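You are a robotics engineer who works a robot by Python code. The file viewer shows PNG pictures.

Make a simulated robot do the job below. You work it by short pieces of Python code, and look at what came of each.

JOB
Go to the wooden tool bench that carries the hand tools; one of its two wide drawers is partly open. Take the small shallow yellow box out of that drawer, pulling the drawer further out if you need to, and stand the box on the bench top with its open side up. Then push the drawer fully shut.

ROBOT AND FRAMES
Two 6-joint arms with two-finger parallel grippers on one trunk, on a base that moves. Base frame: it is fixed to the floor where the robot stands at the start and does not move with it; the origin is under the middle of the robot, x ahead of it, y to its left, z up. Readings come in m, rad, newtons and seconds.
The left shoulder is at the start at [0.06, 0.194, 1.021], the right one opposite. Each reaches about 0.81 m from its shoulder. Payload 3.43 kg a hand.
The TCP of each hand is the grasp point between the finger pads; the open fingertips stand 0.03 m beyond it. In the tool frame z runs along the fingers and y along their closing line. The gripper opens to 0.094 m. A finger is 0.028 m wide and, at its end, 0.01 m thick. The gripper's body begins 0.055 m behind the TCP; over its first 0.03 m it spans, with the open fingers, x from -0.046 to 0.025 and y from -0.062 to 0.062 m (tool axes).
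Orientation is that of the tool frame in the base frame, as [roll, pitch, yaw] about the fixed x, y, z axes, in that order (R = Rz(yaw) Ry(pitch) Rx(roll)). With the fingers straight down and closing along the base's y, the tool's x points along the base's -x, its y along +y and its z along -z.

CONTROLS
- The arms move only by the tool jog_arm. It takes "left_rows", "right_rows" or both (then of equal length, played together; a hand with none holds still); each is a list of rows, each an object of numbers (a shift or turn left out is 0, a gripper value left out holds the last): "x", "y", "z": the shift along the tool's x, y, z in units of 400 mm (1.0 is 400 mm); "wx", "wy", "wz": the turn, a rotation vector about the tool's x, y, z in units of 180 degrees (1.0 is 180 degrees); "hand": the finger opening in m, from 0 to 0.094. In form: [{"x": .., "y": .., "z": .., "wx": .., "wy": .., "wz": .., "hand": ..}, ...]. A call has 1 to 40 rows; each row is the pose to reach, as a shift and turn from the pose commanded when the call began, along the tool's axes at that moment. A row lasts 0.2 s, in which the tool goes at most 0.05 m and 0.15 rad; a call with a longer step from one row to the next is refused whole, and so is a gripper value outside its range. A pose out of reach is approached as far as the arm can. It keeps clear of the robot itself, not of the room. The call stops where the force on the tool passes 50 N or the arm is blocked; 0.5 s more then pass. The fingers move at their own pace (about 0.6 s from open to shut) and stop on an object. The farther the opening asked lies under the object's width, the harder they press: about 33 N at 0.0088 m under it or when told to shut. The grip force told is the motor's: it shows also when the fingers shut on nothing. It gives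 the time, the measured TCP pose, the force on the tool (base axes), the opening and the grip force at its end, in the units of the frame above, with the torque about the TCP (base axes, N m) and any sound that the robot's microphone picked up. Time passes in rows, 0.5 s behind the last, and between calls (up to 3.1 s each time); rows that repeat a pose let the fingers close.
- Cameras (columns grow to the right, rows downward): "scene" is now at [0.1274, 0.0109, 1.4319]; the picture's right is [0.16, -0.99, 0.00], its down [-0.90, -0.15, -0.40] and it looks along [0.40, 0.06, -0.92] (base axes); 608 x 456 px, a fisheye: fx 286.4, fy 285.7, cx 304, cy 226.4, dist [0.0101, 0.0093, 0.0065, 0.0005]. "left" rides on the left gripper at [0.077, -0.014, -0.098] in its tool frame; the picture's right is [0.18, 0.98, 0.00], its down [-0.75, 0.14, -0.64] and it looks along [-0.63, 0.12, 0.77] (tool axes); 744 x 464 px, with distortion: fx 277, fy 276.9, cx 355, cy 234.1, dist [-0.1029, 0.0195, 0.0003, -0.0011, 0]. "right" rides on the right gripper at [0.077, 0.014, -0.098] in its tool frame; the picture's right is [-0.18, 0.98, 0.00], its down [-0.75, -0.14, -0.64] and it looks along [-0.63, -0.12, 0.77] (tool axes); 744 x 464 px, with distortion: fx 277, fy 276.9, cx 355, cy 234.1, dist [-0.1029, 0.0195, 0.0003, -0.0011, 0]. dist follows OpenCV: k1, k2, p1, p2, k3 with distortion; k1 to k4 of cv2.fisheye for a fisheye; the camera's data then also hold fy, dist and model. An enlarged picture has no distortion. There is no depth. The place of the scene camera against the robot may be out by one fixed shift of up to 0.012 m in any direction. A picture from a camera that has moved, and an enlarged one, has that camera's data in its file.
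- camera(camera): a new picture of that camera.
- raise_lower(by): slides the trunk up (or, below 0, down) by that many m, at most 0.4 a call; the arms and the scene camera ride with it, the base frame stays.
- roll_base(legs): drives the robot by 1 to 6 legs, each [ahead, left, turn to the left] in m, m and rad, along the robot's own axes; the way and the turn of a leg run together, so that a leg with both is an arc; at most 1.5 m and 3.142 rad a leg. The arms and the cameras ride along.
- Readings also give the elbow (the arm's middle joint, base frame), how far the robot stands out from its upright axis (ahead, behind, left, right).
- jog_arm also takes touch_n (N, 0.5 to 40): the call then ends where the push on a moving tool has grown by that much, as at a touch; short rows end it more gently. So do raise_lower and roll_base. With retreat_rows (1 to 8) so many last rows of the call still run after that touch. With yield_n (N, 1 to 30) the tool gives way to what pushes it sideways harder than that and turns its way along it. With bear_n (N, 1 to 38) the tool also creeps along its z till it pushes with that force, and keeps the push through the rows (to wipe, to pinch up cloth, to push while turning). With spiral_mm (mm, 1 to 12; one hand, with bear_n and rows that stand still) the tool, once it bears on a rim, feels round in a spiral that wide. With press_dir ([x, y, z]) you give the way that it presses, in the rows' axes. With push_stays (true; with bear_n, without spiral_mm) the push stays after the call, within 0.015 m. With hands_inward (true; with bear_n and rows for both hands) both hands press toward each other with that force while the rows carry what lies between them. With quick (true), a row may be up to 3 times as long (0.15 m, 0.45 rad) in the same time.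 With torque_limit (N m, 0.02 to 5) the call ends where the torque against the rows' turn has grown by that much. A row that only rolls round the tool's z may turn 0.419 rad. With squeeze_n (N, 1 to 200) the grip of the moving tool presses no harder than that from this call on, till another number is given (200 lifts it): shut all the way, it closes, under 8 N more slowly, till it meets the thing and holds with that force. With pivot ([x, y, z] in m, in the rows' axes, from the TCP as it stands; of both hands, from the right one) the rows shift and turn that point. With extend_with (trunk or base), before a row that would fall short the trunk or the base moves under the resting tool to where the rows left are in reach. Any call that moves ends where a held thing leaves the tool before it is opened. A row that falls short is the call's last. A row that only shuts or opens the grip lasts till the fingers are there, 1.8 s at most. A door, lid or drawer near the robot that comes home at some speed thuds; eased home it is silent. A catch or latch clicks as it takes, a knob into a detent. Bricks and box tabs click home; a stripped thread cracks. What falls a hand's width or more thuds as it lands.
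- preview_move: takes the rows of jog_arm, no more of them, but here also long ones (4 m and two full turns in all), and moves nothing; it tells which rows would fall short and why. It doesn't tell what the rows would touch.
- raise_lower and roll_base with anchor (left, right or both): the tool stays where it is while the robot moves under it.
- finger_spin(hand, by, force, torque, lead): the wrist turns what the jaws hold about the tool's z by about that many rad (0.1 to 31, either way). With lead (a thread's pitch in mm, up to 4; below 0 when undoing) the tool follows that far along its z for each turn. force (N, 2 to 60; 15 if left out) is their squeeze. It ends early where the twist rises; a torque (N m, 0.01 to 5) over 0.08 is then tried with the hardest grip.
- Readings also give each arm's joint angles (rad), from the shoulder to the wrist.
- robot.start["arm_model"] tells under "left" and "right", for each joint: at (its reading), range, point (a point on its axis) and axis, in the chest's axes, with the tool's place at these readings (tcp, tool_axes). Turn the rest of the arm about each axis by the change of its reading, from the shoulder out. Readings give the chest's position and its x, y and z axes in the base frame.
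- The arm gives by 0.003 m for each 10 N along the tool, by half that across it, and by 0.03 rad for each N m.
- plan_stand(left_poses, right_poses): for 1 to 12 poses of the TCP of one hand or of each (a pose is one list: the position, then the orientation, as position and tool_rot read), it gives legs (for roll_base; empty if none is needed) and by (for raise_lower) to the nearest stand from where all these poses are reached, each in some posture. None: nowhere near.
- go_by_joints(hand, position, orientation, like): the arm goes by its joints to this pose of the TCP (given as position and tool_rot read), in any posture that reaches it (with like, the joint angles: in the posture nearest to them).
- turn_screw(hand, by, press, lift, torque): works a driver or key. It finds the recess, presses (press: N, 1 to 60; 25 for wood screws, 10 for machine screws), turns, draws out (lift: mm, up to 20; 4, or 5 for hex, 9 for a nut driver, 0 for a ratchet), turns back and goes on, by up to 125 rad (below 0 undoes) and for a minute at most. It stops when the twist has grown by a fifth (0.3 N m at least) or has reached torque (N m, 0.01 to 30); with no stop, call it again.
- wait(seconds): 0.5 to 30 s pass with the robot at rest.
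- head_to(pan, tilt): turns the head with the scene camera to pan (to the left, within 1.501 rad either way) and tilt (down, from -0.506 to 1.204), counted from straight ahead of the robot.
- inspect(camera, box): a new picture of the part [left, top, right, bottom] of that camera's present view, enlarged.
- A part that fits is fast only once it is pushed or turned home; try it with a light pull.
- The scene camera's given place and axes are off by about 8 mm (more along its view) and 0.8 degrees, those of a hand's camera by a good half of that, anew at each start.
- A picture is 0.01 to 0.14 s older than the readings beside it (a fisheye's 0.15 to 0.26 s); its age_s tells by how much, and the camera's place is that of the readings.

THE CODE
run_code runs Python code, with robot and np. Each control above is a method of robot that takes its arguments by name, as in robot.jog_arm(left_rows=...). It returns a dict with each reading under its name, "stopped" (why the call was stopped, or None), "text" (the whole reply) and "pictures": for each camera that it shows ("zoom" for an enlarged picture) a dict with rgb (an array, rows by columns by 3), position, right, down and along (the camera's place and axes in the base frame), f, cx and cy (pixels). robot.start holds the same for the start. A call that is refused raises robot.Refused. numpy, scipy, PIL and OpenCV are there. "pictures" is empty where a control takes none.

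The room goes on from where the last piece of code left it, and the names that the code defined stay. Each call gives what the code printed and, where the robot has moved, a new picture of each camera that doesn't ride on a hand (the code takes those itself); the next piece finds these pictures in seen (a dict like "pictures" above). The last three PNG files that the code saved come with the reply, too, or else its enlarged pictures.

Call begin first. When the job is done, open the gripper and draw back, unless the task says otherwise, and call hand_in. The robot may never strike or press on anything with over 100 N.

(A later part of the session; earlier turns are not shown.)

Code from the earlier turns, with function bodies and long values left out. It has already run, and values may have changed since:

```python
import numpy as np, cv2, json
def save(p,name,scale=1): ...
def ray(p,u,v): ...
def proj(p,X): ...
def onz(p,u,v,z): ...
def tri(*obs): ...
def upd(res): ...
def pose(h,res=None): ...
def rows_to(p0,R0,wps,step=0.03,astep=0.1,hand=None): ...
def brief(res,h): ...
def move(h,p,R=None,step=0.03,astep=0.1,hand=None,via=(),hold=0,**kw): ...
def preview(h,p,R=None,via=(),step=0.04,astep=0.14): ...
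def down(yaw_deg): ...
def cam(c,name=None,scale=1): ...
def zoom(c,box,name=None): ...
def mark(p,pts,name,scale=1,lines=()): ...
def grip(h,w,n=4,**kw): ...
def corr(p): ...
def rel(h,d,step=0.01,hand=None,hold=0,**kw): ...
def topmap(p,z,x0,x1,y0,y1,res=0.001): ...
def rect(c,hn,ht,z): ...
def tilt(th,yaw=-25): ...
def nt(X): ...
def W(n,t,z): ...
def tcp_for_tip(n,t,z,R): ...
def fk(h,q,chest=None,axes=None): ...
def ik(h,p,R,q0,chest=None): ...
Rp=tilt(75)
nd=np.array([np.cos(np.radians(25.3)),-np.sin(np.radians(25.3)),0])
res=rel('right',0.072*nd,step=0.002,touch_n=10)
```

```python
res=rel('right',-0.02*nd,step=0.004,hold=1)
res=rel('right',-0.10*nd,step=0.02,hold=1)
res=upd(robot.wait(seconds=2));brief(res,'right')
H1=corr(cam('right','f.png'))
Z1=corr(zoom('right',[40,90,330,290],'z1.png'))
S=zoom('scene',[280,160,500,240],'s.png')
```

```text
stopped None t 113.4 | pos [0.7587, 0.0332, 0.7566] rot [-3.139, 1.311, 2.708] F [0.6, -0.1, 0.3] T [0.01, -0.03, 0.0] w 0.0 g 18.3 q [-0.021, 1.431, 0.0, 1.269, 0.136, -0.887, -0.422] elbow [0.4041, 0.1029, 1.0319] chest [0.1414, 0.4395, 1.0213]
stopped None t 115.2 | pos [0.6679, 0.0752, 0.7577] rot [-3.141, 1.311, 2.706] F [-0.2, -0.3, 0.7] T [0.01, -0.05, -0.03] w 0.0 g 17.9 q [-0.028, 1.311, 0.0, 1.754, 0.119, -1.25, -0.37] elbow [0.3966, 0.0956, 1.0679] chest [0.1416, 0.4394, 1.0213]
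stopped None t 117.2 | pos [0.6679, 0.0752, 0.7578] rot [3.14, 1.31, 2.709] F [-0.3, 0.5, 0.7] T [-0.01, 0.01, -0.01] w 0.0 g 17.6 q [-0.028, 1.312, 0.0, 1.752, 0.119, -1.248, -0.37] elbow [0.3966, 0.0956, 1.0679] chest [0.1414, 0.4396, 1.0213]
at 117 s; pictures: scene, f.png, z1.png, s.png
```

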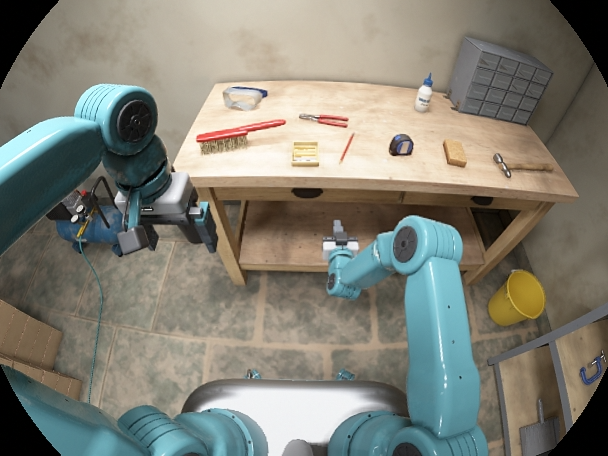

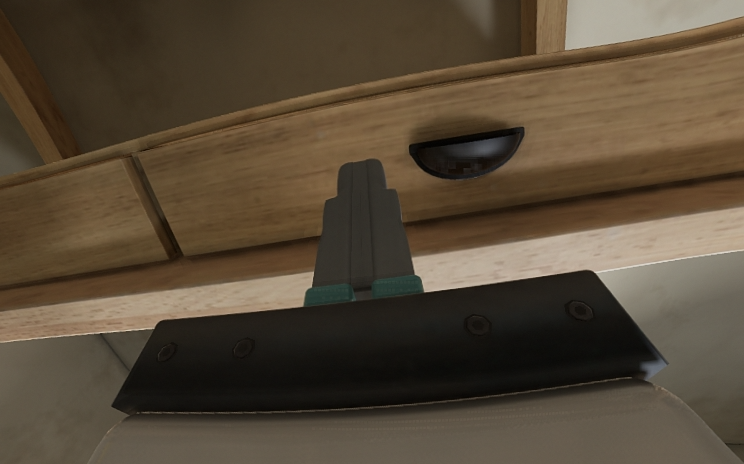

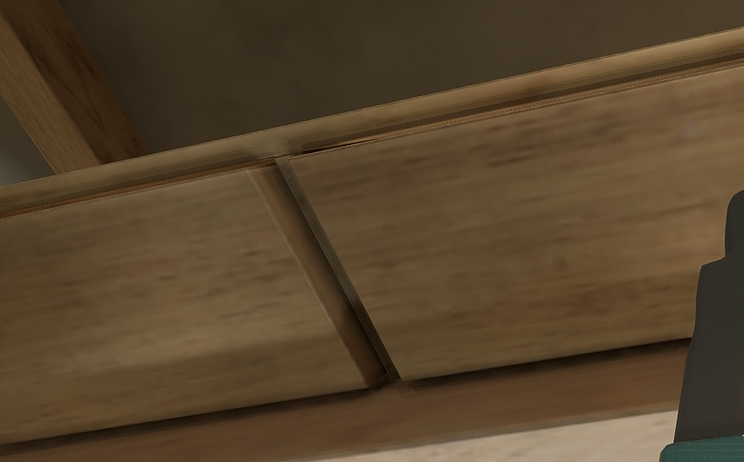

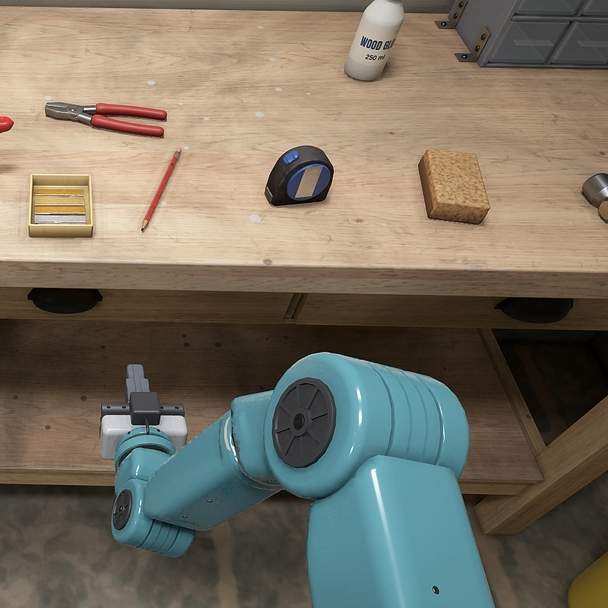

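```python
res=rel('right',-0.05*nd,step=0.02,hand=0.094,hold=3)
S=zoom('scene',[270,120,350,210],'s.png')
S2=zoom('scene',[365,175,445,220],'s2.png')
print(res['text'])
```

```text
stopped None t 118.5 | pos [0.6235, 0.0951, 0.7575] rot [3.141, 1.308, 2.71] F [-0.4, 0.1, -0.4] T [-0.02, 0.02, -0.03] w 0.0944 g 0.1 q [-0.03, 1.288, 0.0, 1.95, 0.117, -1.419, -0.351] elbow [0.397, 0.0957, 1.078] chest [0.1411, 0.4396, 1.0213]
time_s: 118.5
left_position: [0.5557, 0.4464, 1.1102]
left_tool_rot: [-3.141, 0.0, 2.703]
left_contact_force: [0.5, 0.8, 0.5]
left_mean force: [-0.13, -0.26, 0.1]
left_ft_torque: [-0.03, 0.02, -0.02]
left_gripper_width: 0.0941
left_grip_force: 0.0
left_joint angles: [-0.34, 0.054, 0.0, 1.799, -0.333, 1.419, 0.414]
left_elbow: [0.3628, 0.6515, 1.3234]
right_position: [0.6235, 0.0951, 0.7575]
right_tool_rot: [3.141, 1.308, 2.71]
right_contact_force: [-0.4, 0.1, -0.4]
right_mean force: [-0.08, 0.06, 0.09]
right_ft_torque: [-0.02, 0.02, -0.03]
right_gripper_width: 0.0944
right_grip_force: 0.1
right_joint angles: [-0.03, 1.288, 0.0, 1.95, 0.117, -1.419, -0.351]
right_elbow: [0.397, 0.0957, 1.078]
right joints allow a turn about the tool's z of: [3.316, -2.618]
trunk travel left (down, up): [-0.451, 0.139]
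robot x, y, heading: [0.1444, 0.4381, -0.437]
stands out: [0.614, 0.311, 0.355, 0.356]
chest position: [0.1411, 0.4396, 1.0213]
chest axes: [[0.9055, -0.4243, 0.0003], [0.4243, 0.9055, 0.0], [-0.0003, 0.0001, 1.0]]
head pan, tilt: [0.0, 0.949]
at 119 s; pictures: scene, s.png, s2.png
```

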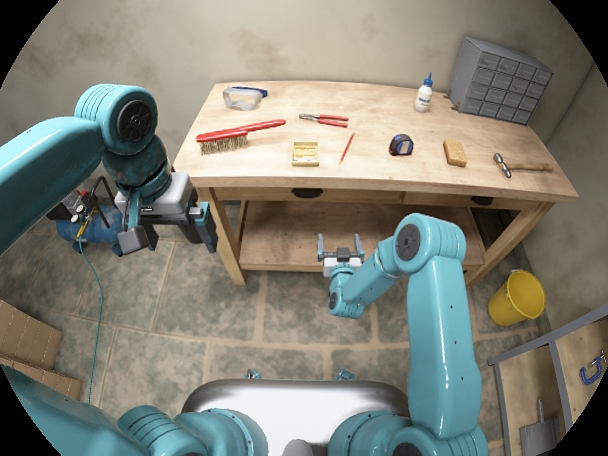

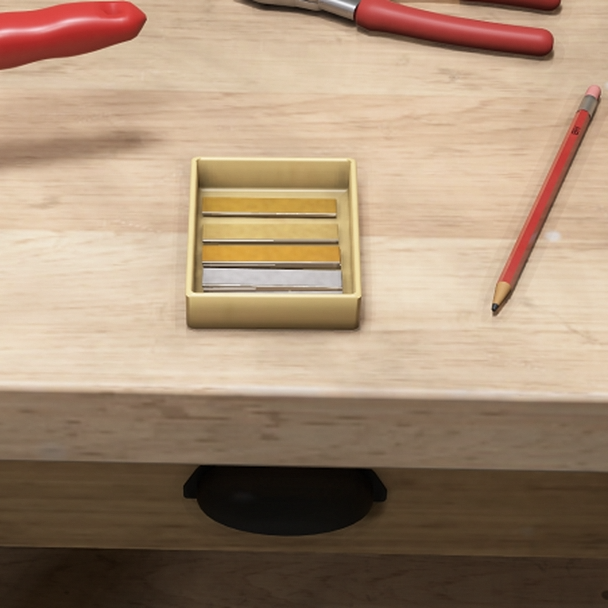

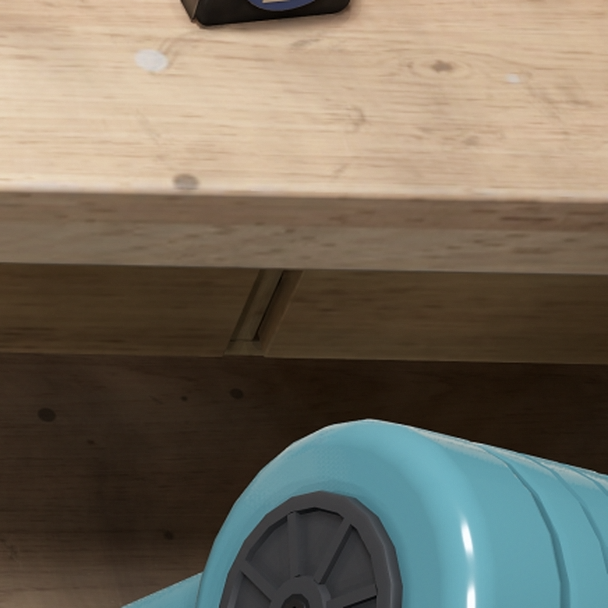

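Request:
hand_in()

```text
Handed in.
```

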